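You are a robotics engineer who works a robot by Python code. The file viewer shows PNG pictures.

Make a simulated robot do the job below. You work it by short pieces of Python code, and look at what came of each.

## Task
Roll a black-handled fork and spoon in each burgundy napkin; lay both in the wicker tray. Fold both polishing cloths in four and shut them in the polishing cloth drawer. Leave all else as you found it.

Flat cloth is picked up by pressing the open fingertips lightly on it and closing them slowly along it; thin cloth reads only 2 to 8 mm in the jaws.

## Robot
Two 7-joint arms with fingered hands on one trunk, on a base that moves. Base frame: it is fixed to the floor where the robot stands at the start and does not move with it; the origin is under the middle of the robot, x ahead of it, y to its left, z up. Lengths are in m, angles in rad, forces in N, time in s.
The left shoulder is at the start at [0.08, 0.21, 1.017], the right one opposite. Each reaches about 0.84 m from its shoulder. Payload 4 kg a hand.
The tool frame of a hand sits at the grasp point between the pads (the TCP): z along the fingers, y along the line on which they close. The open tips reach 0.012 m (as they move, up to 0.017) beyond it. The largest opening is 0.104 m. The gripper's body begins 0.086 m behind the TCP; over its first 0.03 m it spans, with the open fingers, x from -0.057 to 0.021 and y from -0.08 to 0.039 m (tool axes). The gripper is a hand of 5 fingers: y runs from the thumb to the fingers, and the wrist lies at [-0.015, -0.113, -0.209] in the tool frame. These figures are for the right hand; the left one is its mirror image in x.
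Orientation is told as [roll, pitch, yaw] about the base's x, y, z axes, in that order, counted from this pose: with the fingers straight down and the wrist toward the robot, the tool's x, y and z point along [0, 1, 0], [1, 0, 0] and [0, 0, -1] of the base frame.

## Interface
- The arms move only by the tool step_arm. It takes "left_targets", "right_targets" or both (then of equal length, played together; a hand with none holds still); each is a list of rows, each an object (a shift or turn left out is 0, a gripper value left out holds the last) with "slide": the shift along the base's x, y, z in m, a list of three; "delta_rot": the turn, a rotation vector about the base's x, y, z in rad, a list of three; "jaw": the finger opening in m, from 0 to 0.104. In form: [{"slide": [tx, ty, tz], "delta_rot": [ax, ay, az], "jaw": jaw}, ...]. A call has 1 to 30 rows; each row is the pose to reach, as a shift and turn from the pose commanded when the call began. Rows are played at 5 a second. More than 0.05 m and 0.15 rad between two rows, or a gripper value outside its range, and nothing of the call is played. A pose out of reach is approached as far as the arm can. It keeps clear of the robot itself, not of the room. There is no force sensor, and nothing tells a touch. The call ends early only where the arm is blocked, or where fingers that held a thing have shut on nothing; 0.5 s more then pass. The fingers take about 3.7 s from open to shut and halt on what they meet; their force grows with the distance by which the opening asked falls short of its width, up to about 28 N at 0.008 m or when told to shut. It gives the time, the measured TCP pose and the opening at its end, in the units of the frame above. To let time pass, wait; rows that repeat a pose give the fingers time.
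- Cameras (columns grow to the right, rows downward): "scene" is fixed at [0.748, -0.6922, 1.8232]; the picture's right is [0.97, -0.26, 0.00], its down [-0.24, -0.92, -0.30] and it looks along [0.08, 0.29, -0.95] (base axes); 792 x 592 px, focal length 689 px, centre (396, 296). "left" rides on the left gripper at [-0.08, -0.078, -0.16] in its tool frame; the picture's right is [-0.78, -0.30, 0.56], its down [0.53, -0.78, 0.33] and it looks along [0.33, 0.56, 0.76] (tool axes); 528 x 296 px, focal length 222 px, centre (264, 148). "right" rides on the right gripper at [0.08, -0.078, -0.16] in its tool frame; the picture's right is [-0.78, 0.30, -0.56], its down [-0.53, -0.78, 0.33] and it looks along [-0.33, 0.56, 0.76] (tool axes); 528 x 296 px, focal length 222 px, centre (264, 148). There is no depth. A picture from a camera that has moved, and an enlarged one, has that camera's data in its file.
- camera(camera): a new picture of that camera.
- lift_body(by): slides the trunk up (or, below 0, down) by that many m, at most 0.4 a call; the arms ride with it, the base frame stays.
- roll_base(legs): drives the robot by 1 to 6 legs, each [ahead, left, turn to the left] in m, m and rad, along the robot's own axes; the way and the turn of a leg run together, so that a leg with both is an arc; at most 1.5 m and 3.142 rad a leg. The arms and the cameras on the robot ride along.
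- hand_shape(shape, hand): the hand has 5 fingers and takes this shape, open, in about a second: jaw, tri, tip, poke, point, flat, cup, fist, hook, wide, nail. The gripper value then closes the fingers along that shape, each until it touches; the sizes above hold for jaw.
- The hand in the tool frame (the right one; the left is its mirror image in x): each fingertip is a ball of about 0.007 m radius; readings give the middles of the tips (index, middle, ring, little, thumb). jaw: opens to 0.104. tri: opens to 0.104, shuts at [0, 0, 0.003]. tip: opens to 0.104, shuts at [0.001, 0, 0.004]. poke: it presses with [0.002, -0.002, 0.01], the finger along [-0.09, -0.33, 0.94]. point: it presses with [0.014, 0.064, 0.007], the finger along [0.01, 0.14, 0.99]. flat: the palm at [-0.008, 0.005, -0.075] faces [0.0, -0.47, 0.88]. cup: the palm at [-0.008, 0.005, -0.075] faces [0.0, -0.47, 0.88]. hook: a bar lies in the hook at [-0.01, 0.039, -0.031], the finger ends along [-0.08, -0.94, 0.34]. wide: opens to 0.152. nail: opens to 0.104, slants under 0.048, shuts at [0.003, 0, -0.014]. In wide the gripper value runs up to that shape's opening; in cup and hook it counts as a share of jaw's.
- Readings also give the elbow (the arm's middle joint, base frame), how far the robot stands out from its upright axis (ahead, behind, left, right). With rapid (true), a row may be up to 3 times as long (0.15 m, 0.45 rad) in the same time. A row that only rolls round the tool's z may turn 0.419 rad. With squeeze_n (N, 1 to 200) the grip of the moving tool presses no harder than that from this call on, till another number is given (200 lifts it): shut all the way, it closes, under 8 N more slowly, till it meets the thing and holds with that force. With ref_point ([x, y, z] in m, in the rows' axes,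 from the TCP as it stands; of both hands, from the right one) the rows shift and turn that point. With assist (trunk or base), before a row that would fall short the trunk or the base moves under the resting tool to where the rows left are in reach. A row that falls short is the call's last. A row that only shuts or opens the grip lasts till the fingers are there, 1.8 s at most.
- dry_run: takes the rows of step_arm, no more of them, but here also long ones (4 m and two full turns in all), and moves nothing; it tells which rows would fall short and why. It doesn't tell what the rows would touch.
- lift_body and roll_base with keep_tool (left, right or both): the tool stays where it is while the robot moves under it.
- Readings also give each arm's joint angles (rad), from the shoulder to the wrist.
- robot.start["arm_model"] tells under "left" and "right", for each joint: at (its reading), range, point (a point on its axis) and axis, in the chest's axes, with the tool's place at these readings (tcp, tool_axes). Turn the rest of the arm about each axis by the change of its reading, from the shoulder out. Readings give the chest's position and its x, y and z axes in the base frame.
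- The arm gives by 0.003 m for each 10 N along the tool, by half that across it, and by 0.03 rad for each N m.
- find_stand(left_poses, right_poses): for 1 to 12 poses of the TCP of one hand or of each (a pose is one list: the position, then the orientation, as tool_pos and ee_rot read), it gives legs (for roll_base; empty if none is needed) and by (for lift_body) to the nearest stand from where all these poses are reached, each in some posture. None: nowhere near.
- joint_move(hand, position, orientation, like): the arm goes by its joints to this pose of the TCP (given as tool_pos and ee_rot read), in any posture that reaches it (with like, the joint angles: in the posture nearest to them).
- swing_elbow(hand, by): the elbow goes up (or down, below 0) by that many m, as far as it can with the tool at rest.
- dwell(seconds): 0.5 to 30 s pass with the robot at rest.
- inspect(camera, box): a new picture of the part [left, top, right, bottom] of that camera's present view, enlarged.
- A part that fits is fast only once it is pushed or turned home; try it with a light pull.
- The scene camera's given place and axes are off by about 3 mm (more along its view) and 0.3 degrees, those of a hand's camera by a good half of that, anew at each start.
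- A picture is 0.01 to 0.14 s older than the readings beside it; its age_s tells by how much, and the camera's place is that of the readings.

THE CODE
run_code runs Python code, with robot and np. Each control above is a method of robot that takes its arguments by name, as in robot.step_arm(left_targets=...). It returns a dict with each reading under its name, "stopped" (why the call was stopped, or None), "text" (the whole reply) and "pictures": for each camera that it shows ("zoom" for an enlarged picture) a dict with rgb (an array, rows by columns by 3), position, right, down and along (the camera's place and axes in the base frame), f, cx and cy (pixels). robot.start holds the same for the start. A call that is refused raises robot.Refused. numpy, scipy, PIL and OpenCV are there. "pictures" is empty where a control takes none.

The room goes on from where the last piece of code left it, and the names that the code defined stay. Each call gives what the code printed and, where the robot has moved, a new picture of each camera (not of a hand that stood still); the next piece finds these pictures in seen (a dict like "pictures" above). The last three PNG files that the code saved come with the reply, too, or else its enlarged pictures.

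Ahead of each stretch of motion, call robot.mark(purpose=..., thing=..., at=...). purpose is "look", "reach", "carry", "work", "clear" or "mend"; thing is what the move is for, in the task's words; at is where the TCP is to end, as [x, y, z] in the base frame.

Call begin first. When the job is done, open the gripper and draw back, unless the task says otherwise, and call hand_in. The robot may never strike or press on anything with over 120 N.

Request:
begin()

```text
The code runs in /workdir/runs/start0.
time: 0.0
left_tool_pos: [0.4253, -0.0516, 0.8888]
left_ee_rot: [0.002, 0.0, 0.0]
left_finger_gap: 0.1037
left_shape: jaw
left_fingertips: [[-0.006, 0.0589, 0.0028], [0.0103, 0.0595, 0.004], [0.0277, 0.0596, -0.0003], [0.0435, 0.0565, -0.0189], [-0.0002, -0.0592, 0.003]]
left_joint angles: [-1.433, 1.154, 0.808, 1.784, -1.178, -1.703, -0.016]
left_elbow: [0.103, -0.058, 0.883]
right_tool_pos: [0.3759, -0.4655, 0.946]
right_ee_rot: [0.002, 0.002, 0.0]
right_finger_gap: 0.1037
right_shape: jaw
right_fingertips: [[0.0068, 0.0582, 0.0024], [-0.0113, 0.0592, 0.0036], [-0.0282, 0.0594, -0.0004], [-0.0426, 0.0565, -0.0187], [-0.0001, -0.0581, 0.0014]]
right_joint angles: [1.587, 1.335, -0.752, 1.754, 1.422, -1.759, 0.0]
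right_elbow: [0.062, -0.498, 0.933]
trunk travel left (down, up): [-0.392, 0.448]
robot x, y, heading: [-0.0047, 0.0012, 0.001]
stands out: [0.5, 0.27, 0.28, 0.56]
chest position: [0.0016, -0.0022, 1.0166]
chest axes: [[1.0, 0.0001, -0.0015], [0.0, 1.0, 0.0022], [0.0015, -0.0022, 1.0]]
at 0 s; pictures: scene, right, left
```

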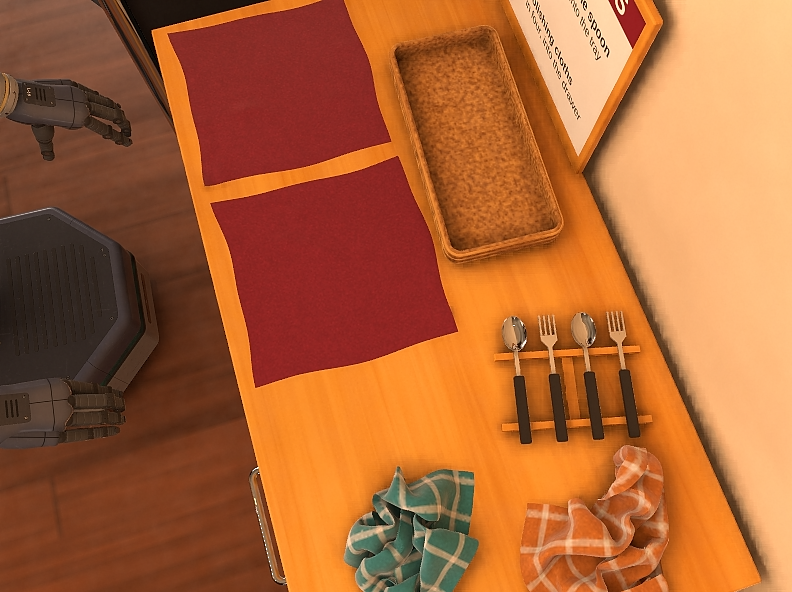

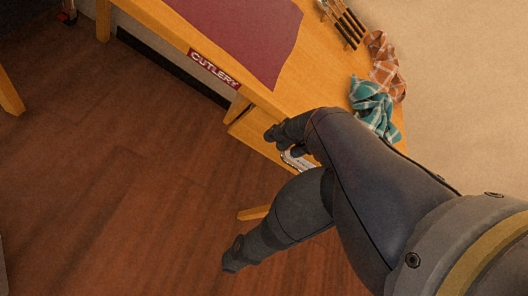

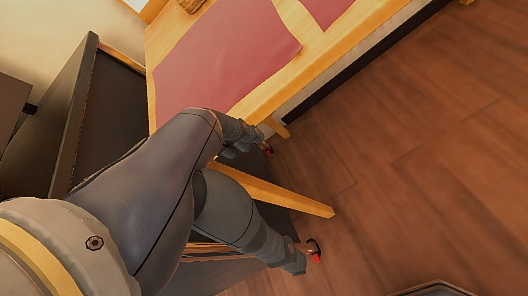

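```python
import numpy as np, cv2, json
from PIL import Image
print(robot.start.keys())
for k,v in robot.start['pictures'].items():
    print(k,{a:(b if a!='rgb' else b.shape) for a,b in v.items()})
print(robot.start['arm_model'])
r=robot.inspect(camera='scene',box=[470,0,690,180]); print(r['text'])
Image.fromarray(r['pictures']['zoom']['rgb']).save('a.png')
r=robot.inspect(camera='scene',box=[470,290,700,470])
Image.fromarray(r['pictures']['zoom']['rgb']).save('b.png')
r=robot.inspect(camera='scene',box=[230,400,792,592])
Image.fromarray(r['pictures']['zoom']['rgb']).save('c.png')
```

```text
dict_keys(['stopped', 'text', 'time', 'left_tool_pos', 'left_ee_rot', 'left_finger_gap', 'left_shape', 'left_fingertips', 'left_joint angles', 'left_elbow', 'right_tool_pos', 'right_ee_rot', 'right_finger_gap', 'right_shape', 'right_fingertips', 'right_joint angles', 'right_elbow', 'trunk travel left (down, up)', 'robot x, y, heading', 'stands out', 'chest position', 'chest axes', 'pictures', 'arm_model'])
scene {'position': array([ 0.748 , -0.6922,  1.8232]), 'right': array([ 0.9669, -0.255 ,  0.    ]), 'down': array([-0.2433, -0.9223, -0.3002]), 'along': array([ 0.0766,  0.2902, -0.9539]), 'f': 689.3, 'cx': 396.0, 'cy': 296.0, 'age_s': 0.125, 'rgb': (592, 792, 3)}
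right {'position': array([ 0.2991, -0.3853,  1.1079]), 'right': array([ 0.2958, -0.7772,  0.5554]), 'down': array([-0.7779, -0.5334, -0.3322]), 'along': array([ 0.5544, -0.3338, -0.7624]), 'f': 222.3, 'cx': 264.0, 'cy': 148.0, 'age_s': 0.133, 'rgb': (296, 528, 3)}
left {'position': array([ 0.3474, -0.1314,  1.0485]), 'right': array([-0.2966, -0.7754, -0.5574]), 'down': array([-0.7765,  0.5355, -0.332 ]), 'along': array([ 0.556 ,  0.3344, -0.7609]), 'f': 222.3, 'cx': 264.0, 'cy': 148.0, 'age_s': 0.135, 'rgb': (296, 528, 3)}
{'left': {'at': [-1.43344, 1.15436, 0.80861, 1.7832, -1.17775, -1.70327, -0.01641], 'range': [[-1.8675, 1.8675], [-1.15192, 2.16421], [-2.56563, 2.56563], [0.03491, 2.56563], [-2.86234, 2.86234], [-2.00713, 2.00713], [-3.00197, 3.00197]], 'point': [[0.0783, 0.2123, 0.0698], [0.0785, 0.2122, -0.0002], [0.0898, 0.1306, -0.0364], [0.1011, -0.0563, -0.1336], [0.1637, -0.036, -0.0608], [0.3086, -0.0322, 0.0827], [0.3509, -0.0323, 0.0269]], 'axis': [[-0.0015, 0.0022, 1.0], [-0.9906, -0.137, -0.0012], [-0.1259, 0.9068, 0.4023], [-0.6449, -0.383, 0.6614], [-0.7103, -0.0189, -0.7036], [0.0135, -0.9998, 0.0133], [-0.6038, 0.0024, 0.7971]], 'slides': [False, False, False, False, False, False, False], 'tcp': [0.4226, -0.0478, -0.1262], 'tool_axes': [[-0.0004, 1.0, -0.0034], [1.0, 0.0005, 0.0025], [0.0025, -0.0034, -1.0]]}, 'right': {'at': [1.58703, 1.3357, -0.75206, 1.75493, 1.42244, -1.75947, -0.00017], 'range': [[-1.8675, 1.8675], [-1.15192, 2.16421], [-2.56563, 2.56563], [0.03491, 2.56563], [-2.86234, 2.86234], [-2.00713, 2.00713], [-3.00197, 3.00197]], 'point': [[0.0783, -0.2077, 0.0707], [0.0784, -0.2078, 0.0007], [0.0771, -0.2954, -0.0201], [0.0602, -0.4961, -0.0828], [0.1224, -0.4761, -0.0097], [0.2592, -0.4759, 0.1417], [0.3014, -0.476, 0.0858]], 'axis': [[0.0015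, -0.0022, -1.0], [-0.9999, 0.0162, -0.0016], [-0.0154, -0.9729, -0.2309], [-0.7338, -0.1458, 0.6635], [0.6705, 0.0014, 0.7419], [-0.0005, -1.0, 0.0024], [0.603, -0.0023, -0.7977]], 'slides': [False, False, False, False, False, False, False], 'tcp': [0.373, -0.4614, -0.0674], 'tool_axes': [[0.0004, 1.0, -0.0026], [1.0, -0.0003, 0.0015], [0.0015, -0.0026, -1.0]]}}
3.29 times; it has an f, cx and cy of its own
at 0 s; pictures: a.png, b.png, c.png
```

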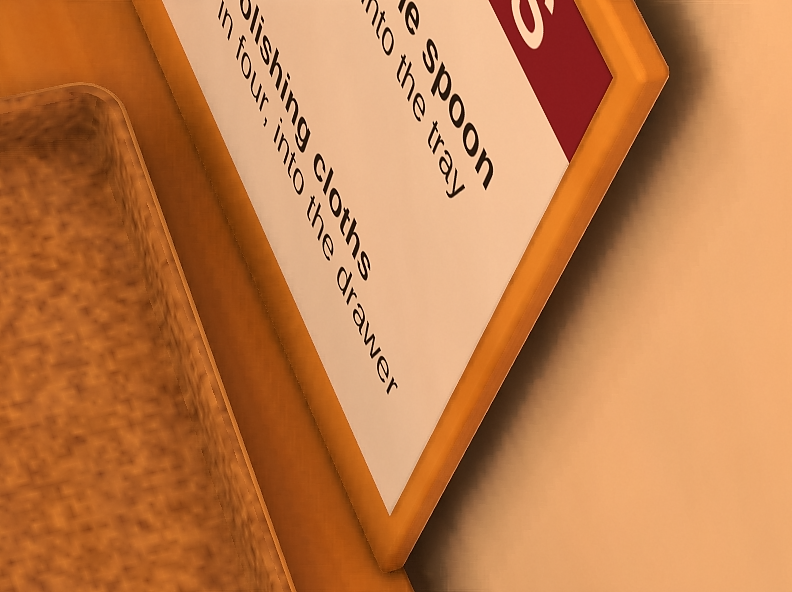

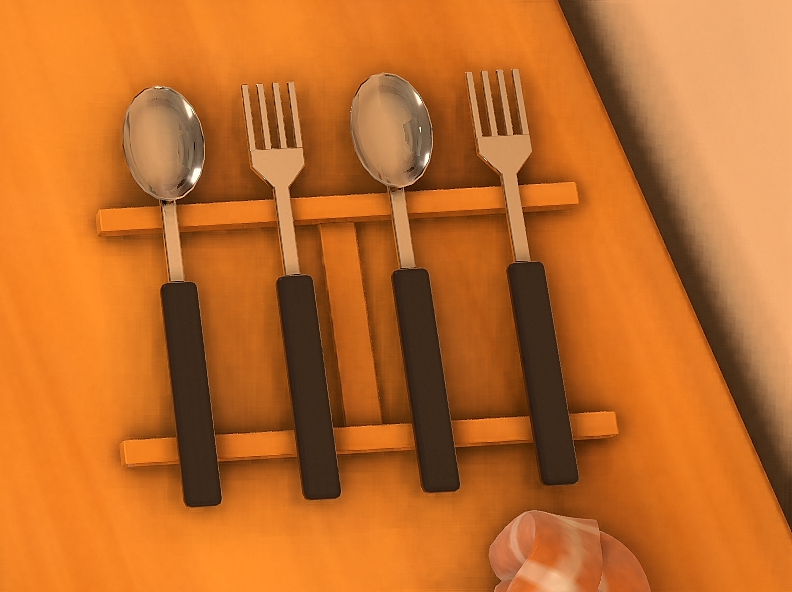

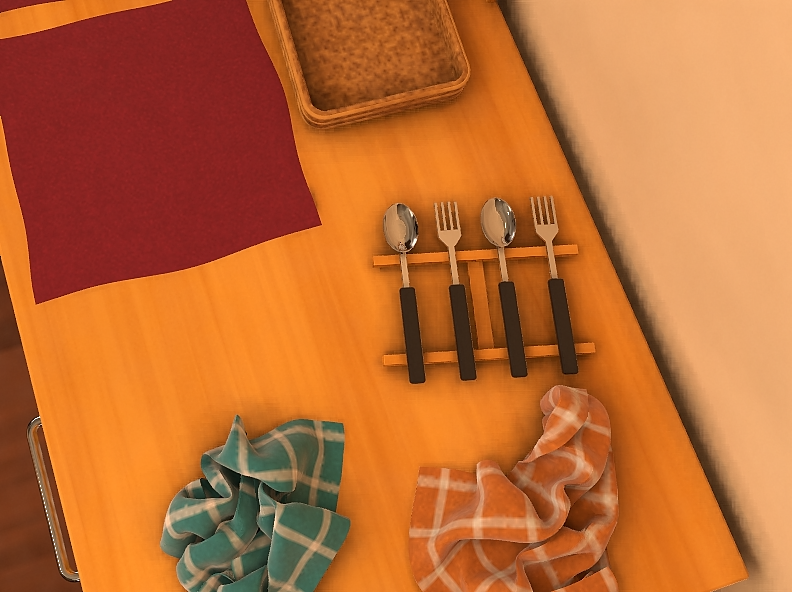

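```python
S0=robot.start['pictures']
r=robot.inspect(camera='right',box=[160,20,340,200]); 
Image.fromarray(r['pictures']['zoom']['rgb']).save('a.png'); ZR1=r['pictures']['zoom']
r=robot.inspect(camera='right',box=[250,0,450,170]); ZR2=r['pictures']['zoom']
Image.fromarray(r['pictures']['zoom']['rgb']).save('b.png')
r=robot.inspect(camera='left',box=[100,0,400,170]); ZL1=r['pictures']['zoom']
Image.fromarray(r['pictures']['zoom']['rgb']).save('c.png')
for z in (ZR1,ZR2,ZL1): print(z['rgb'].shape,z['f'],z['cx'],z['cy'])
```

```text
(296, 528, 3) 365.5 287.0 210.5
(296, 528, 3) 387.0 114.3 257.7
(296, 528, 3) 387.0 288.4 257.7
at 0 s; pictures: a.png, b.png, c.png
```

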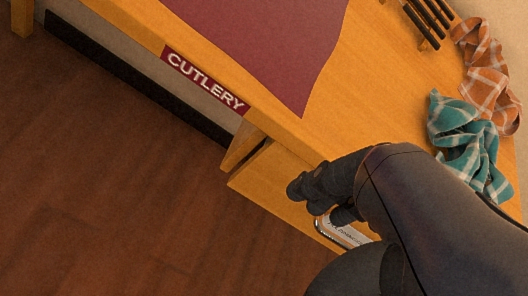

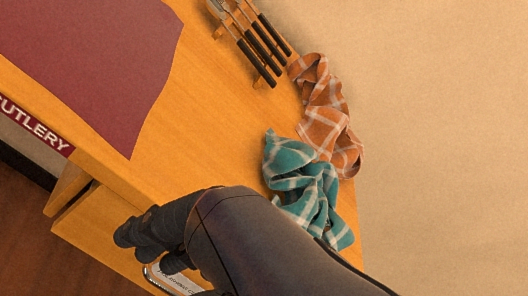

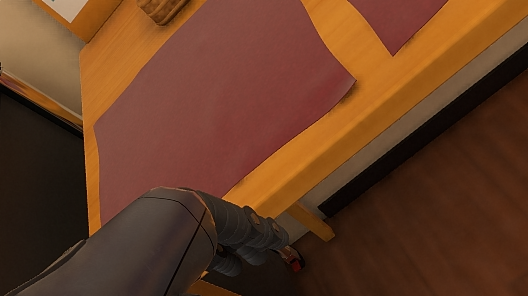

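```python
def ray(P,u,v):
    d=np.array(P['along'])+np.array(P['right'])*(u-P['cx'])/P['f']+np.array(P['down'])*(v-P['cy'])/P['f']
    return np.array(P['position'],float),d/np.linalg.norm(d)
def tri(*obs):
    A=np.zeros((3,3));b=np.zeros(3);R=[]
    for P,u,v in obs:
        o,d=ray(P,u,v);M=np.eye(3)-np.outer(d,d);A+=M;b+=M@o;R.append((o,M))
    x=np.linalg.solve(A,b)
    return x.round(4),[round(float(np.linalg.norm(M@(x-o))),4) for o,M in R]
def onz(P,u,v,z):
    o,d=ray(P,u,v);return o+d*(z-o[2])/d[2]
def proj(P,x):
    d=np.asarray(x,float)-np.array(P['position']);a=d@np.array(P['along'])
    return np.stack([P['cx']+P['f']*(d@np.array(P['right']))/a,P['cy']+P['f']*(d@np.array(P['down']))/a],-1)
SC=S0['scene']
print(tri((SC,255,387),(ZR1,301,118),(ZR2,130,160)))
print(tri((SC,205,186),(ZL1,357,81)))
print(tri((SC,211,203),(ZL1,392,56)))
print(tri((SC,458,331),(ZR2,184,24)))
print(tri((SC,167,33),(ZL1,94,124)))
print('handle ends')
print(tri((SC,526,443),(ZR2,274,86)))
print(tri((SC,634,436),(ZR2,290,55)))
Image.fromarray(cv2.resize(ZR1['rgb'][130:296,200:420],None,fx=4,fy=4,interpolation=cv2.INTER_CUBIC)).save('a.png')
r=robot.inspect(camera='right',box=[265,120,345,190]); ZR3=r['pictures']['zoom']
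Image.fromarray(cv2.resize(ZR3['rgb'],None,fx=2,fy=2,interpolation=cv2.INTER_CUBIC)).save('b.png')
r=robot.inspect(camera='scene',box=[200,450,360,592]); ZS3=r['pictures']['zoom']
Image.fromarray(ZS3['rgb']).save('c.png')
```

```text
(array([ 0.5981, -0.4756,  0.8504]), [0.0006, 0.0007, 0.0003])
(array([ 0.5849, -0.1458,  0.8515]), [0.0014, 0.0014])
(array([ 0.588 , -0.1742,  0.8463]), [0.0013, 0.0013])
(array([ 0.9   , -0.4704,  0.8502]), [0.0005, 0.0005])
(array([0.5985, 0.024 , 0.9661]), [0.0199, 0.0199])
handle ends
(array([ 0.9432, -0.6491,  0.8646]), [0.0003, 0.0003])
(array([ 1.0885, -0.6784,  0.8658]), [0.0002, 0.0002])
at 0 s; pictures: a.png, b.png, c.png
```

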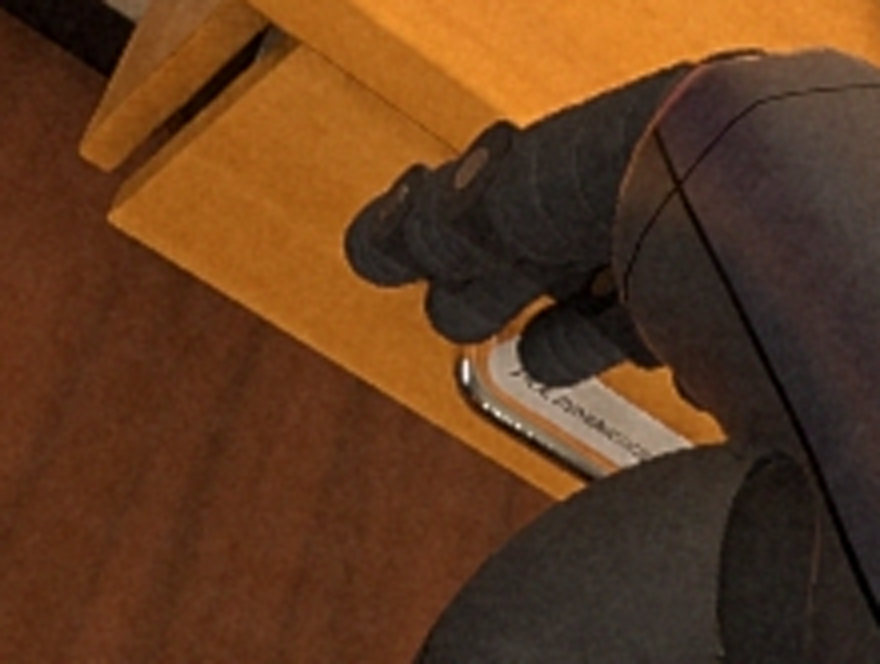

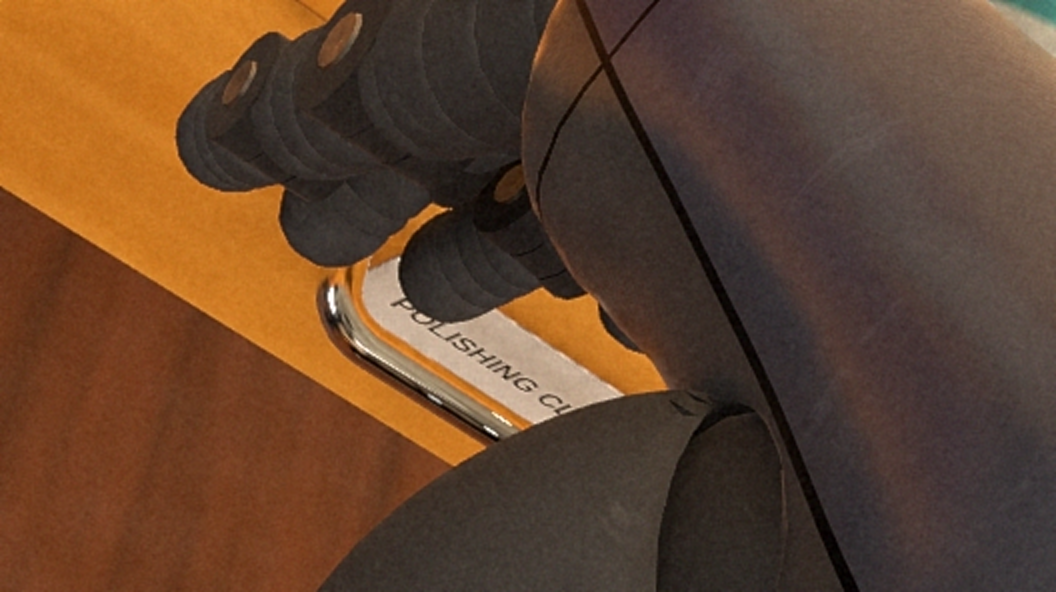

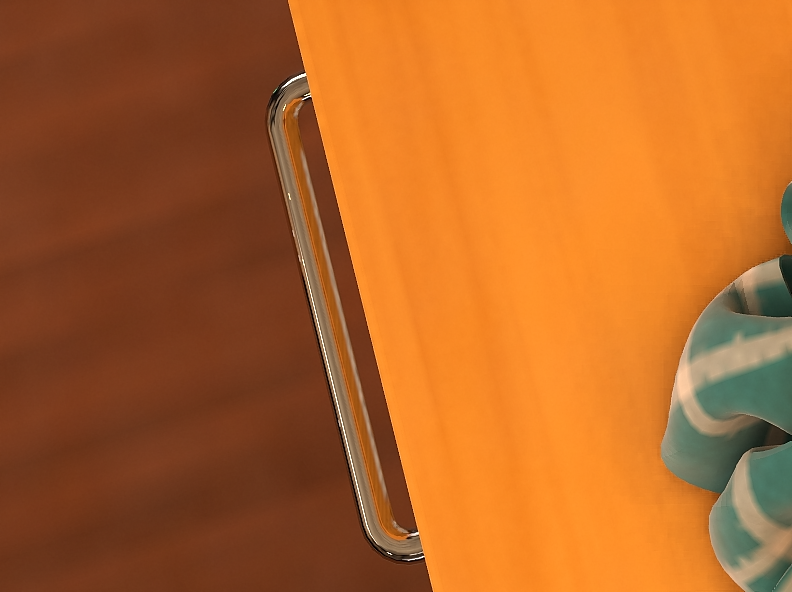

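```python
ZT=0.849
def topdown(P,x0=0.45,x1=1.3,y0=-1.0,y1=0.3,z=None,s=900,grid=0.05,marks=(),name=None):
    # image: up = +x, left = +y
    z=ZT if z is None else z
    W=int((y1-y0)*s);H=int((x1-x0)*s)
    yy=y1-np.arange(W)/s;xx=x1-np.arange(H)/s
    X,Y=np.meshgrid(xx,yy,indexing='ij')
    pts=np.stack([X,Y,np.full_like(X,z)],-1)
    uv=proj(P,pts).astype(np.float32)
    dep=(pts-np.array(P['position']))@np.array(P['along'])
    uv[dep<0.01]=-100
    im=cv2.remap(np.ascontiguousarray(P['rgb']),uv[...,0]-0.5,uv[...,1]-0.5,cv2.INTER_CUBIC)
    if grid:
        ov=im.copy()
        for gx in np.arange(np.ceil(x0/grid)*grid,x1,grid):
            r=int(round((x1-gx)*s));cv2.line(ov,(0,r),(W,r),(255,255,255),1)
        for gy in np.arange(np.ceil(y0/grid)*grid,y1,grid):
            c=int(round((y1-gy)*s));cv2.line(ov,(c,0),(c,H),(255,255,255),1)
        im=cv2.addWeighted(im,0.75,ov,0.25,0)
        for gx in np.arange(np.ceil(x0/grid)*grid,x1,grid):
            r=int(round((x1-gx)*s));cv2.putText(im,'%.2f'%gx,(2,r-2),0,0.4,(0,255,255),1,cv2.LINE_AA)
        for gy in np.arange(np.ceil(y0/grid)*grid,y1,grid):
            c=int(round((y1-gy)*s));cv2.putText(im,'%.2f'%gy,(c-18,12),0,0.36,(0,255,255),1,cv2.LINE_AA)
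    for m in marks:
        cv2.circle(im,(int(round((y1-m[1])*s)),int(round((x1-m[0])*s))),4,(0,0,255),1,cv2.LINE_AA)
    if name: Image.fromarray(im).save(name)
    return im
topdown(SC,name='a.png',s=1000)
topdown(S0['right'],name='b.png',s=800,y0=-1.3)
topdown(S0['left'],name='c.png',s=800,y1=0.6)
```

```text
at 0 s; pictures: a.png, b.png, c.png
```

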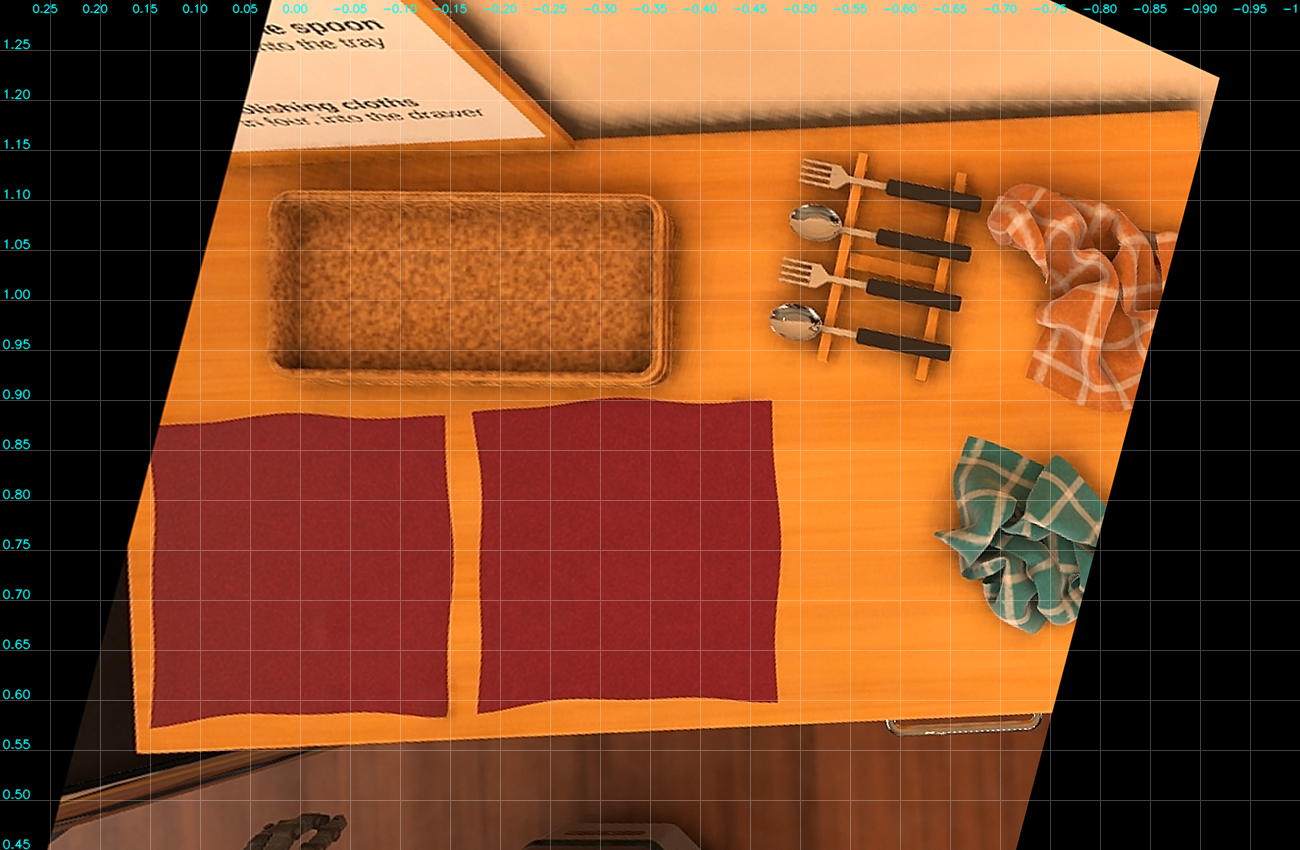

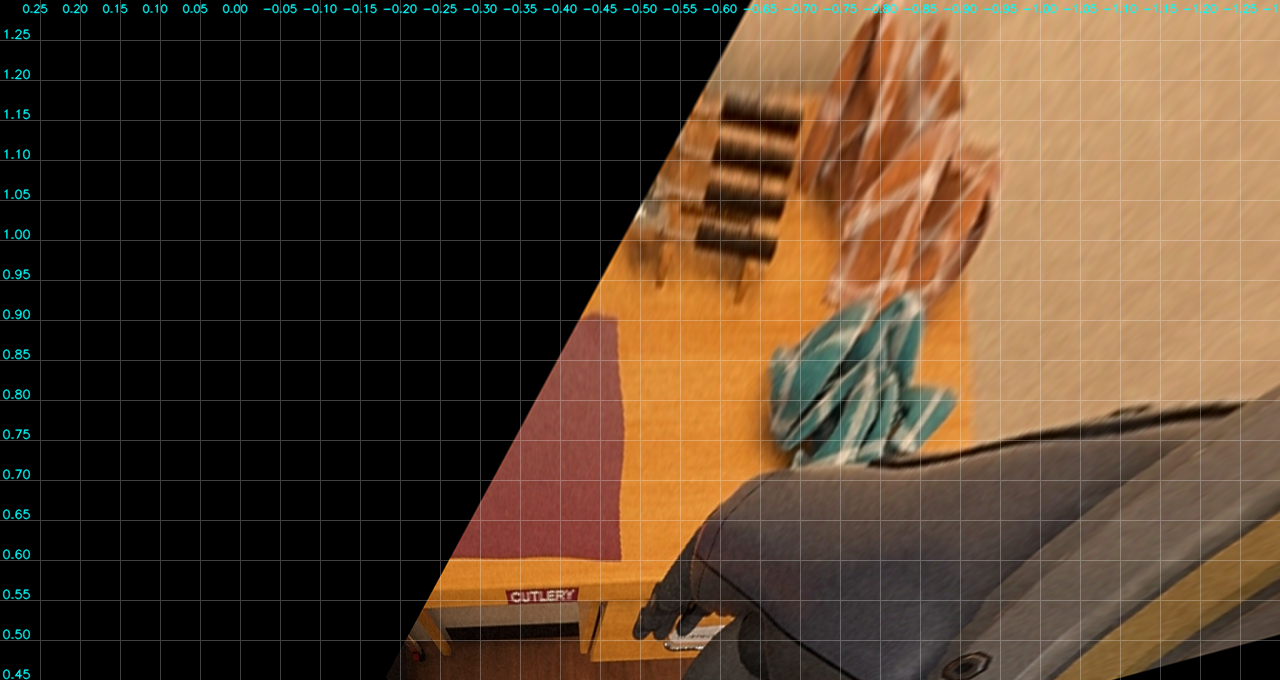

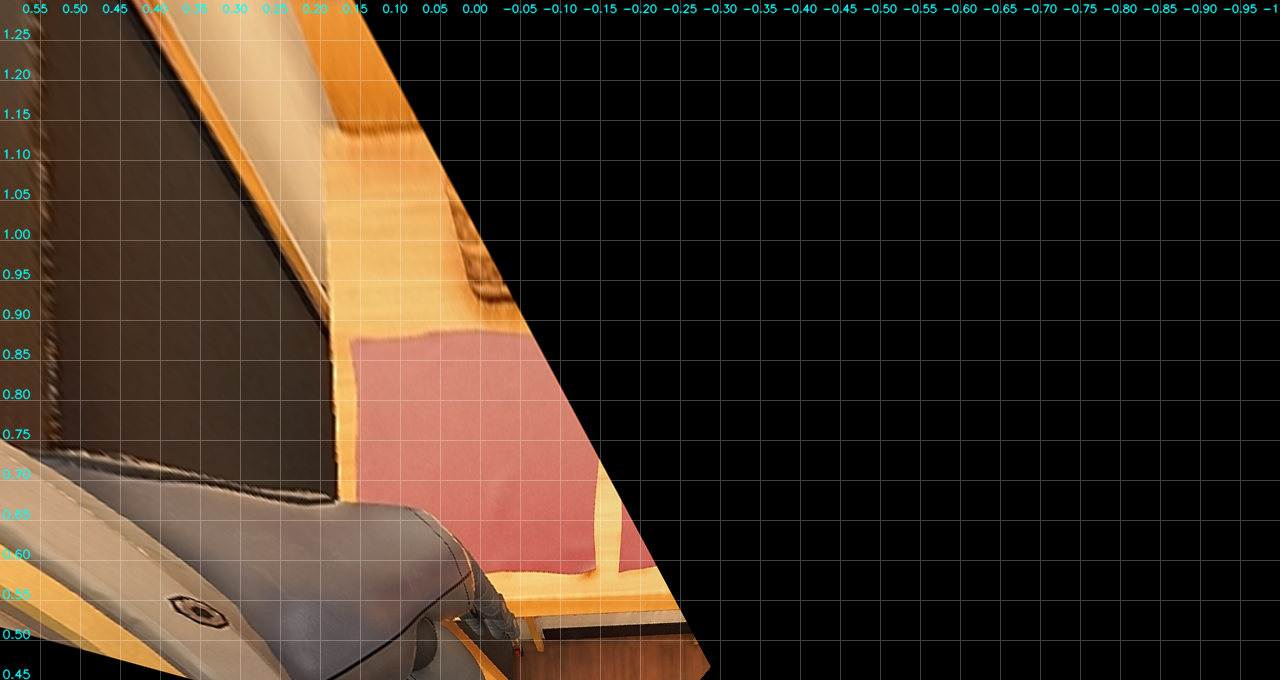

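```python
import time
r=robot.inspect(camera='scene',box=[330,455,510,592]); ZG=r['pictures']['zoom']
Image.fromarray(ZG['rgb']).save('a.png')
r=robot.inspect(camera='scene',box=[495,440,695,592]); ZO=r['pictures']['zoom']
Image.fromarray(ZO['rgb']).save('b.png')
r=robot.inspect(camera='right',box=[310,0,398,60]); ZC=r['pictures']['zoom']
Image.fromarray(cv2.resize(ZC['rgb'],None,fx=2,fy=2,interpolation=cv2.INTER_CUBIC)).save('c.png')
r=robot.inspect(camera='scene',box=[470,290,700,470]); ZK=r['pictures']['zoom']
```

```text
at 0 s; pictures: a.png, b.png, c.png
```

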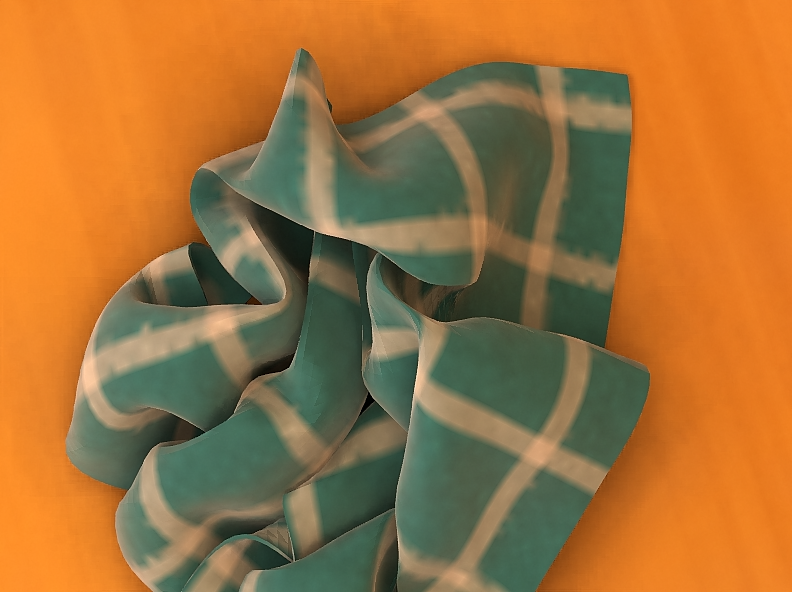

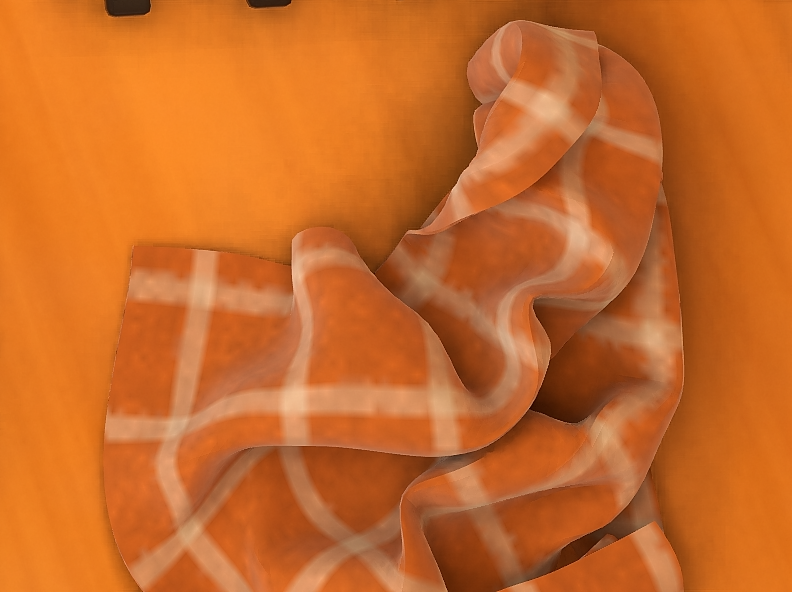

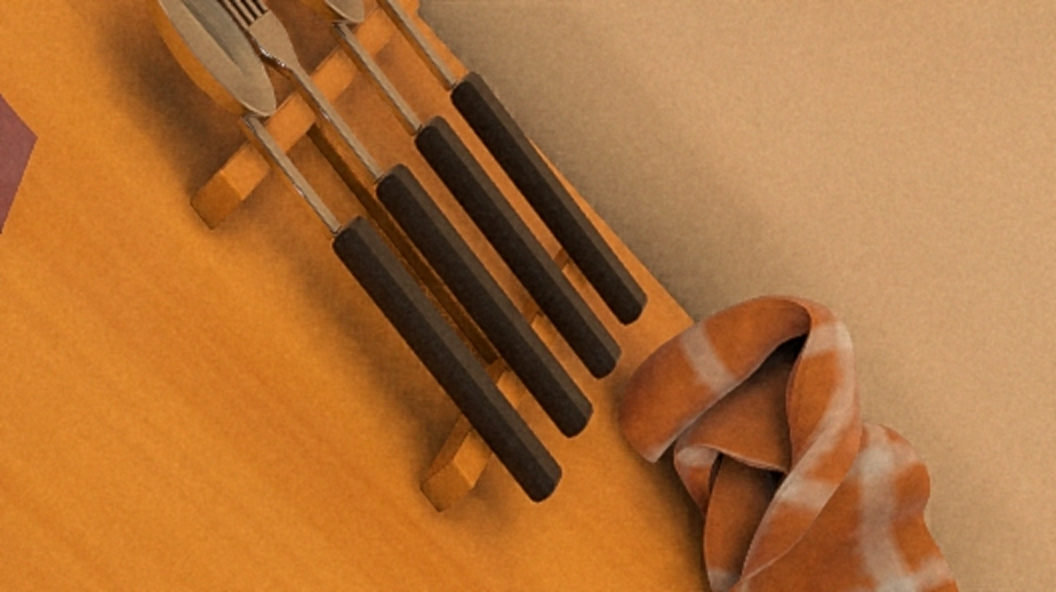

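```python
print('s1 back',tri((ZK,203,505),(ZC,553/2,473/2)))
print('s1 front',tri((ZK,179,282),(ZC,352/2,222/2)))
print('f1 back',tri((ZK,322,498),(ZC,585/2,408/2)))
print('f1 front',tri((ZK,295,275),(ZC,396/2,169/2)))
print('s2 back',tri((ZK,441,490),(ZC,613/2,351/2)))
print('s2 front',tri((ZK,410,268),(ZC,434/2,121/2)))
print('f2 back',tri((ZK,559,484),(ZC,638/2,297/2)))
print('f2 front',tri((ZK,525,262),(ZC,470/2,76/2)))
print('handle1 bottom near corner', tri((ZK,185,506),(ZC,531/2,501/2)))
print('rail foot',tri((ZK,124,466),(ZC,441/2,511/2)))
print('handle w',np.linalg.norm(onz(ZK,185,500,0.872)-onz(ZK,221,497,0.872)))
for n,uv in dict(s1tip=(159,86),f1tip=(268,83),s2tip=(385,73),f2tip=(492,70),bl=(123,143),br=(205,141),fl=(249,152),fr=(304,149)).items(): print(n,onz(ZK,*uv,0.873).round(4))
from scipy.spatial.transform import Rotation as Rot
from scipy.optimize import least_squares
AM=robot.start['arm_model']
R0=np.array([[0,1,0],[1,0,0],[0,0,-1.]]).T
def Rtool(rpy): return Rot.from_euler('xyz',rpy).as_matrix()@R0
def rpy_of(R): return Rot.from_matrix(R@R0.T).as_euler('xyz')
def fk(h,q):
    m=AM[h];R=np.eye(3);t=np.zeros(3);pts=[]
    for i in range(7):
        p=np.array(m['point'][i]);a=np.array(m['axis'][i]);a=a/np.linalg.norm(a)
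        pts.append(R@p+t)
        Ri=Rot.from_rotvec(a*(q[i]-m['at'][i])).as_matrix()
        t=t+R@(p-Ri@p);R=R@Ri
    return R@np.array(m['tcp'])+t,R@np.array(m['tool_axes']).T,np.array(pts)
def ik(h,p,R,chest,heading=0,q0=None,w=0.003):
    Rc=Rot.from_euler('z',heading).as_matrix()
    pc=Rc.T@(np.array(p)-np.array(chest));Rt=Rc.T@R
    lo,hi=np.array(AM[h]['range']).T
    q0=np.array(AM[h]['at'] if q0 is None else q0)
    def f(q):
        a,b,_=fk(h,q)
        return np.r_[a-pc,0.3*Rot.from_matrix(b@Rt.T).as_rotvec(),w*(q-q0)]
    s=least_squares(f,np.clip(q0,lo+0.04,hi-0.04),bounds=(lo+0.03,hi-0.03))
    return s.x,np.linalg.norm(s.fun[:6]),(Rc@fk(h,s.x)[2].T).T+np.array(chest)
print(robot.find_stand(right_poses=[[1.105,-0.605,0.868,0,0,-0.2],[0.955,-0.58,0.868,0,0,-0.2],[0.66,-0.35,0.86,0,0,0]])['text'])
```

```text
s1 back (array([ 0.9432, -0.6488,  0.8682]), [0.0018, 0.0018])
s1 front (array([ 0.9616, -0.5587,  0.868 ]), [0.0002, 0.0002])
f1 back (array([ 0.9917, -0.6584,  0.8686]), [0.002, 0.002])
f1 front (array([ 1.0101, -0.5688,  0.8684]), [0.0001, 0.0001])
s2 back (array([ 1.0405, -0.6681,  0.8684]), [0.0018, 0.0018])
s2 front (array([ 1.0585, -0.5785,  0.8685]), [0.0002, 0.0002])
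f2 back (array([ 1.0889, -0.6778,  0.8682]), [0.0023, 0.0023])
f2 front (array([ 1.1068, -0.5885,  0.8689]), [0.0001, 0.0001])
handle1 bottom near corner (array([ 0.9368, -0.6478,  0.8617]), [0.0009, 0.0009])
rail foot (array([ 0.9189, -0.6254,  0.8499]), [0.0002, 0.0002])
handle w 0.014964942529841445
s1tip [ 0.9785 -0.4751  0.873 ]
f1tip [ 1.0248 -0.4859  0.873 ]
s2tip [ 1.0756 -0.4946  0.873 ]
f2tip [ 1.1212 -0.5052  0.873 ]
bl [ 0.9557 -0.4955  0.873 ]
br [ 0.9902 -0.5037  0.873 ]
fl [ 1.007  -0.5132  0.873 ]
fr [ 1.0304 -0.518   0.873 ]
legs: [[0.525, -0.225, 0.0]]
by: 0.3
at 0 s; pictures: scene
```

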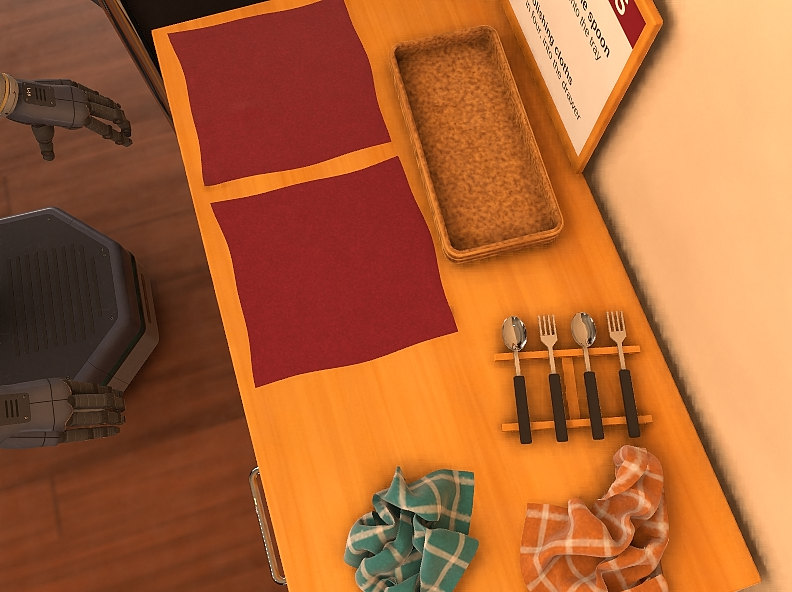

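```python
ZT=0.850
def Ryp(yaw=0,pitch=0,roll=0):
    return (Rot.from_euler('z',yaw)*Rot.from_euler('y',pitch)*Rot.from_euler('x',roll)).as_matrix()@R0
for zc in (1.17,1.25,1.32):
  for bx in (0.30,0.34):
    print('zc',zc,'bx',bx)
    for n,p in (('s1',(0.957,-0.58,0.866)),('f1',(1.006,-0.59,0.866)),('s2',(1.054,-0.60,0.866)),('f2',(1.103,-0.61,0.866)),('N2',(0.66,-0.35,0.86))):
        out=[]
        for pit in (0,-0.25,-0.5):
            q,e,pts=ik('right',p,Ryp(-0.2,pit),(bx,-0.35,zc))
            out.append('%.3f q4=%.2f ez=%.2f'%(e,q[3],pts[3][2]))
        print('  ',n,out)
print('base front',onz(SC,140,330,0.25),onz(SC,158,335,0.1),onz(SC,115,240,0.28),onz(SC,50,208,0.28))
```

```text
zc 1.17 bx 0.3
   s1 ['0.000 q4=1.19 ez=1.02', '0.000 q4=1.38 ez=0.98', '0.000 q4=1.47 ez=0.93']
   f1 ['0.000 q4=0.90 ez=1.05', '0.000 q4=1.14 ez=1.00', '0.000 q4=1.25 ez=0.95']
   s2 ['0.000 q4=0.51 ez=1.08', '0.000 q4=0.85 ez=1.03', '0.000 q4=0.99 ez=0.98']
   f2 ['0.018 q4=0.06 ez=1.11', '0.000 q4=0.42 ez=1.07', '0.000 q4=0.66 ez=1.01']
   N2 ['0.000 q4=2.00 ez=0.98', '0.000 q4=2.00 ez=0.91', '0.000 q4=1.94 ez=0.91']
zc 1.17 bx 0.34
   s1 ['0.000 q4=1.39 ez=1.00', '0.000 q4=1.56 ez=0.96', '0.000 q4=1.63 ez=0.91']
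   f1 ['0.000 q4=1.14 ez=1.03', '0.000 q4=1.34 ez=0.98', '0.000 q4=1.43 ez=0.93']
   s2 ['0.000 q4=0.84 ez=1.05', '0.000 q4=1.09 ez=1.00', '0.000 q4=1.21 ez=0.95']
   f2 ['0.000 q4=0.40 ez=1.09', '0.000 q4=0.78 ez=1.04', '0.000 q4=0.94 ez=0.98']
   N2 ['0.000 q4=2.08 ez=1.04', '0.000 q4=2.06 ez=0.88', '0.000 q4=1.97 ez=0.89']
zc 1.25 bx 0.3
   s1 ['0.000 q4=1.07 ez=1.07', '0.000 q4=1.23 ez=1.02', '0.000 q4=1.28 ez=0.99']
   f1 ['0.000 q4=0.76 ez=1.10', '0.000 q4=0.97 ez=1.05', '0.000 q4=1.05 ez=1.01']
   s2 ['0.000 q4=0.28 ez=1.14', '0.000 q4=0.65 ez=1.08', '0.000 q4=0.77 ez=1.04']
   f2 ['0.034 q4=0.06 ez=1.15', '0.003 q4=0.06 ez=1.14', '0.001 q4=0.34 ez=1.09']
   N2 ['0.000 q4=1.86 ez=0.99', '0.000 q4=1.83 ez=0.99', '0.000 q4=1.73 ez=1.00']
zc 1.25 bx 0.34
   s1 ['0.000 q4=1.27 ez=1.05', '0.000 q4=1.41 ez=1.00', '0.000 q4=1.44 ez=0.97']
   f1 ['0.000 q4=1.01 ez=1.07', '0.000 q4=1.19 ez=1.03', '0.000 q4=1.24 ez=0.99']
   s2 ['0.000 q4=0.69 ez=1.11', '0.000 q4=0.93 ez=1.06', '0.000 q4=1.01 ez=1.01']
   f2 ['0.001 q4=0.09 ez=1.15', '0.000 q4=0.57 ez=1.09', '0.000 q4=0.71 ez=1.04']
   N2 ['0.000 q4=1.93 ez=0.98', '0.000 q4=1.88 ez=0.99', '0.000 q4=1.75 ez=0.99']
zc 1.32 bx 0.3
   s1 ['0.000 q4=0.88 ez=1.12', '0.000 q4=1.03 ez=1.08', '0.000 q4=1.05 ez=1.06']
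   f1 ['0.000 q4=0.52 ez=1.16', '0.000 q4=0.75 ez=1.11', '0.000 q4=0.79 ez=1.08']
   s2 ['0.014 q4=0.06 ez=1.19', '0.000 q4=0.32 ez=1.15', '0.001 q4=0.44 ez=1.13']
   f2 ['0.055 q4=0.06 ez=1.19', '0.030 q4=0.06 ez=1.18', '0.021 q4=0.06 ez=1.17']
   N2 ['0.000 q4=1.68 ez=1.05', '0.000 q4=1.63 ez=1.05', '0.000 q4=1.49 ez=1.06']
zc 1.32 bx 0.34
   s1 ['0.000 q4=1.10 ez=1.10', '0.000 q4=1.22 ez=1.06', '0.000 q4=1.21 ez=1.03']
   f1 ['0.000 q4=0.82 ez=1.13', '0.000 q4=0.98 ez=1.08', '0.000 q4=1.00 ez=1.06']
   s2 ['0.000 q4=0.44 ez=1.16', '0.000 q4=0.69 ez=1.11', '0.001 q4=0.74 ez=1.08']
   f2 ['0.022 q4=0.06 ez=1.19', '0.000 q4=0.18 ez=1.17', '0.001 q4=0.34 ez=1.14']
   N2 ['0.000 q4=1.75 ez=1.05', '0.000 q4=1.67 ez=1.05', '0.000 q4=1.52 ez=1.05']
base front [ 0.26972769 -0.14098831  0.25      ] [ 0.26698245 -0.11347897  0.1       ] [0.25358383 0.08658386 0.28      ] [0.11141648 0.21113549 0.28      ]
at 0 s; pictures: none, as the robot has not moved
```

```python
for zc in (1.25,1.33,1.42):
  for bx in (0.12,0.2,0.3):
    out=[];q=None
    for pit in (-0.8,-0.4,0,0.4,0.8,1.0,1.2,1.4):
        q,e,pts=ik('right',(0.68,-0.42,0.875),Ryp(0.03,pit),(bx,-0.33,zc),q0=q)
        out.append('%.3f(%.1f,%.1f)'%(e,q[3],q[5]))
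    print(zc,bx,out)
```

```text
1.25 0.12 ['0.000(1.5,-1.1)', '0.000(1.6,-1.0)', '0.000(1.5,-1.1)', '0.000(1.1,-1.3)', '0.000(0.4,-1.5)', '0.024(0.1,-1.6)', '0.060(0.1,-1.7)', '0.095(0.1,-1.8)']
1.25 0.2 ['0.000(1.7,-1.4)', '0.000(1.9,-1.2)', '0.000(1.8,-1.2)', '0.000(1.5,-1.3)', '0.000(1.0,-1.5)', '0.000(0.7,-1.7)', '0.000(0.1,-1.8)', '0.035(0.1,-1.9)']
1.25 0.3 ['0.027(1.8,-1.8)', '0.000(2.1,-1.6)', '0.000(2.1,-1.4)', '0.000(1.9,-1.4)', '0.000(1.5,-1.6)', '0.000(1.3,-1.7)', '0.000(1.0,-1.8)', '0.000(0.7,-1.9)']
1.33 0.12 ['0.000(1.2,-1.2)', '0.000(1.4,-1.0)', '0.000(1.3,-0.8)', '0.000(0.9,-1.0)', '0.007(0.1,-1.3)', '0.044(0.1,-1.4)', '0.081(0.1,-1.6)', '0.117(0.1,-1.7)']
1.33 0.2 ['0.000(1.4,-1.4)', '0.000(1.6,-1.2)', '0.000(1.6,-1.0)', '0.000(1.3,-1.0)', '0.000(0.8,-1.3)', '0.000(0.4,-1.5)', '0.024(0.1,-1.6)', '0.060(0.1,-1.7)']
1.33 0.3 ['0.033(1.5,-1.7)', '0.001(1.8,-1.4)', '0.000(1.9,-1.2)', '0.000(1.7,-1.2)', '0.000(1.3,-1.4)', '0.000(1.1,-1.5)', '0.000(0.8,-1.6)', '0.000(0.3,-1.8)']
1.42 0.12 ['0.014(0.8,0.6)', '0.009(1.1,-0.1)', '0.051(1.2,-0.5)', '0.114(1.3,-0.9)', '0.184(1.3,-1.1)', '0.221(1.3,-1.3)', '0.257(1.3,-1.4)', '0.294(1.3,-1.5)']
1.42 0.2 ['0.000(0.9,-1.4)', '0.000(1.3,-1.1)', '0.000(1.3,-0.8)', '0.000(1.0,-0.8)', '0.000(0.4,-1.1)', '0.022(0.1,-1.3)', '0.059(0.1,-1.4)', '0.095(0.1,-1.5)']
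1.42 0.3 ['0.016(1.0,-1.5)', '0.007(1.4,-1.2)', '0.000(1.6,-1.0)', '0.000(1.4,-1.0)', '0.000(1.0,-1.2)', '0.000(0.7,-1.3)', '0.000(0.2,-1.5)', '0.033(0.1,-1.6)']
at 0 s; pictures: none, as the robot has not moved
```

```python
CMD={};LAST={};TIPLOG=[]
def note(r):
    LAST.update({k:v for k,v in r.items() if k not in('pictures',)})
    for h in('left','right'):
        if h+'_fingertips' in r: TIPLOG.append((h,r[h+'_shape'],r[h+'_finger_gap'],np.array(r[h+'_fingertips'])))
    return r
def sync(hands=('left','right')):
    for h in hands:
        j=CMD.get(h,{}).get('j',0.104)
        CMD[h]=dict(p=np.array(LAST[h+'_tool_pos'],float),R=Rtool(LAST[h+'_ee_rot']),j=j)
def show(hands=('left','right')):
    print('t',LAST['time'],'stopped',LAST['stopped'])
    for h in hands:
        print(h,np.round(LAST[h+'_tool_pos'],4),np.round(LAST[h+'_ee_rot'],3),'gap',LAST[h+'_finger_gap'],'err mm',np.round(1000*(np.array(LAST[h+'_tool_pos'])-CMD[h]['p']),1),'elbow',LAST.get(h+'_elbow'))
note(robot.start);sync()
print('trolley wheel',onz(S0['left'],315,252,0.03),'table leg',onz(S0['left'],332,212,0.0),onz(S0['left'],288,136,0.0),onz(S0['right'],238,217,0.0),onz(S0['right'],104,42,0.0),onz(S0['right'],18,113,0.0))
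robot.mark(purpose='reach',thing='black-handled spoon',at=[0.69,-0.79,1.186])
t0=time.time()
note(robot.lift_body(by=0.24));print(LAST['text'])
note(robot.roll_base(legs=[[0.31,-0.335,0.03]]));print(LAST['text']);sync()
print(time.time()-t0)
```

```text
trolley wheel [0.46902226 0.26565425 0.03      ] table leg [0.59418177 0.12524643 0.        ] [1.086161   0.15812705 0.        ] [ 0.63052786 -0.87165068  0.        ] [1.08545365 0.14443216 0.        ] [0.59143259 0.12506506 0.        ]
time: 3.6
left_tool_pos: [0.4254, -0.052, 1.1284]
left_ee_rot: [0.002, 0.002, 0.0]
left_finger_gap: 0.1037
left_shape: jaw
left_fingertips: [[-0.006, 0.0589, 0.0028], [0.0103, 0.0595, 0.004], [0.0277, 0.0596, -0.0003], [0.0435, 0.0565, -0.0189], [-0.0002, -0.0592, 0.003]]
left_joint angles: [-1.435, 1.152, 0.808, 1.785, -1.178, -1.705, -0.016]
left_elbow: [0.102, -0.058, 1.122]
right_tool_pos: [0.376, -0.4662, 1.1853]
right_ee_rot: [0.004, 0.003, 0.0]
right_finger_gap: 0.1037
right_shape: jaw
right_fingertips: [[0.0068, 0.0582, 0.0024], [-0.0113, 0.0592, 0.0036], [-0.0282, 0.0594, -0.0004], [-0.0426, 0.0565, -0.0187], [-0.0001, -0.0581, 0.0014]]
right_joint angles: [1.587, 1.332, -0.75, 1.756, 1.421, -1.761, -0.002]
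right_elbow: [0.062, -0.498, 1.172]
trunk travel left (down, up): [-0.632, 0.208]
robot x, y, heading: [-0.0047, 0.0012, 0.001]
stands out: [0.5, 0.27, 0.28, 0.56]
chest position: [0.0021, -0.0029, 1.2568]
chest axes: [[1.0, 0.0001, -0.0016], [0.0, 1.0, 0.0023], [0.0016, -0.0023, 1.0]]
time: 6.8
left_tool_pos: [0.7402, -0.3746, 1.1285]
left_ee_rot: [0.003, 0.003, 0.03]
left_finger_gap: 0.1037
left_shape: jaw
left_fingertips: [[-0.006, 0.0589, 0.0028], [0.0103, 0.0595, 0.004], [0.0277, 0.0596, -0.0003], [0.0435, 0.0565, -0.0189], [-0.0002, -0.0592, 0.003]]
left_joint angles: [-1.433, 1.154, 0.808, 1.782, -1.178, -1.705, -0.016]
left_elbow: [0.417, -0.39, 1.123]
right_tool_pos: [0.7037, -0.7899, 1.1851]
right_ee_rot: [0.003, 0.004, 0.03]
right_finger_gap: 0.1037
right_shape: jaw
right_fingertips: [[0.0068, 0.0582, 0.0024], [-0.0113, 0.0592, 0.0036], [-0.0282, 0.0594, -0.0004], [-0.0426, 0.0565, -0.0187], [-0.0001, -0.0581, 0.0014]]
right_joint angles: [1.585, 1.333, -0.752, 1.754, 1.421, -1.761, 0.0]
right_elbow: [0.39, -0.83, 1.172]
trunk travel left (down, up): [-0.632, 0.208]
robot x, y, heading: [0.3141, -0.3358, 0.03]
stands out: [0.5, 0.27, 0.28, 0.56]
chest position: [0.3155, -0.3378, 1.2568]
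chest axes: [[0.9996, 0.0292, -0.0022], [-0.0292, 0.9996, 0.0028], [0.0022, -0.0027, 1.0]]
5.822887897491455
at 7 s; pictures: scene, right, left
```

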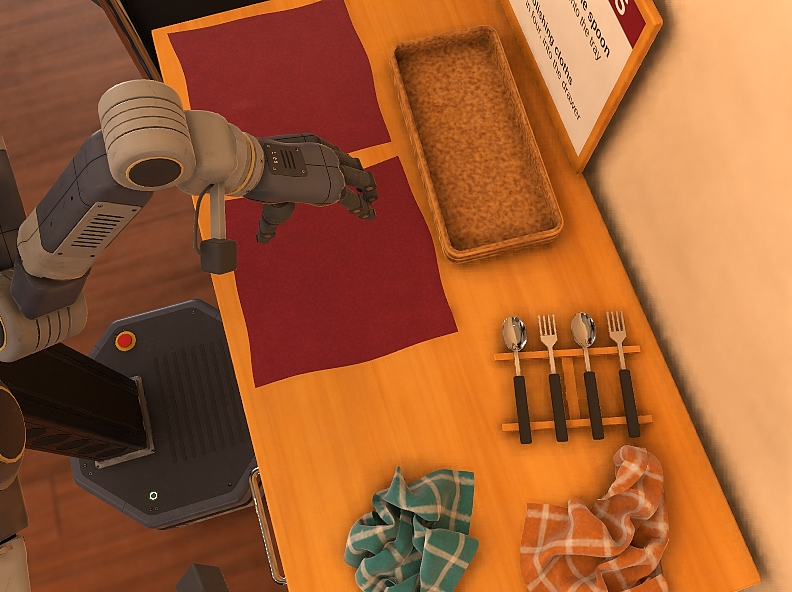

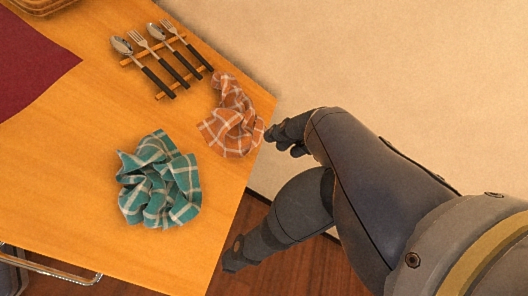

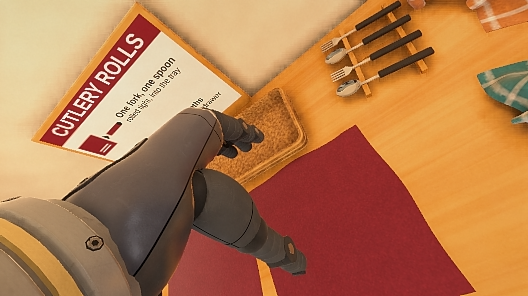

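```python
S1=dict(seen)
def zoom(cam,box,name=None,up=1):
    z=robot.inspect(camera=cam,box=box)['pictures']['zoom']
    if name:
        im=z['rgb'] if up==1 else cv2.resize(z['rgb'],None,fx=up,fy=up,interpolation=cv2.INTER_CUBIC)
        Image.fromarray(im).save(name)
    return z
Z1=zoom('left',[30,40,230,170],'a.png',2)
Z2=zoom('right',[90,60,300,240],'b.png',2)
Z3=zoom('right',[0,220,130,296],'c.png',2)
Z4=zoom('left',[310,0,450,100]);Z5=zoom('right',[100,10,220,110])
```

```text
at 7 s; pictures: a.png, b.png, c.png
```

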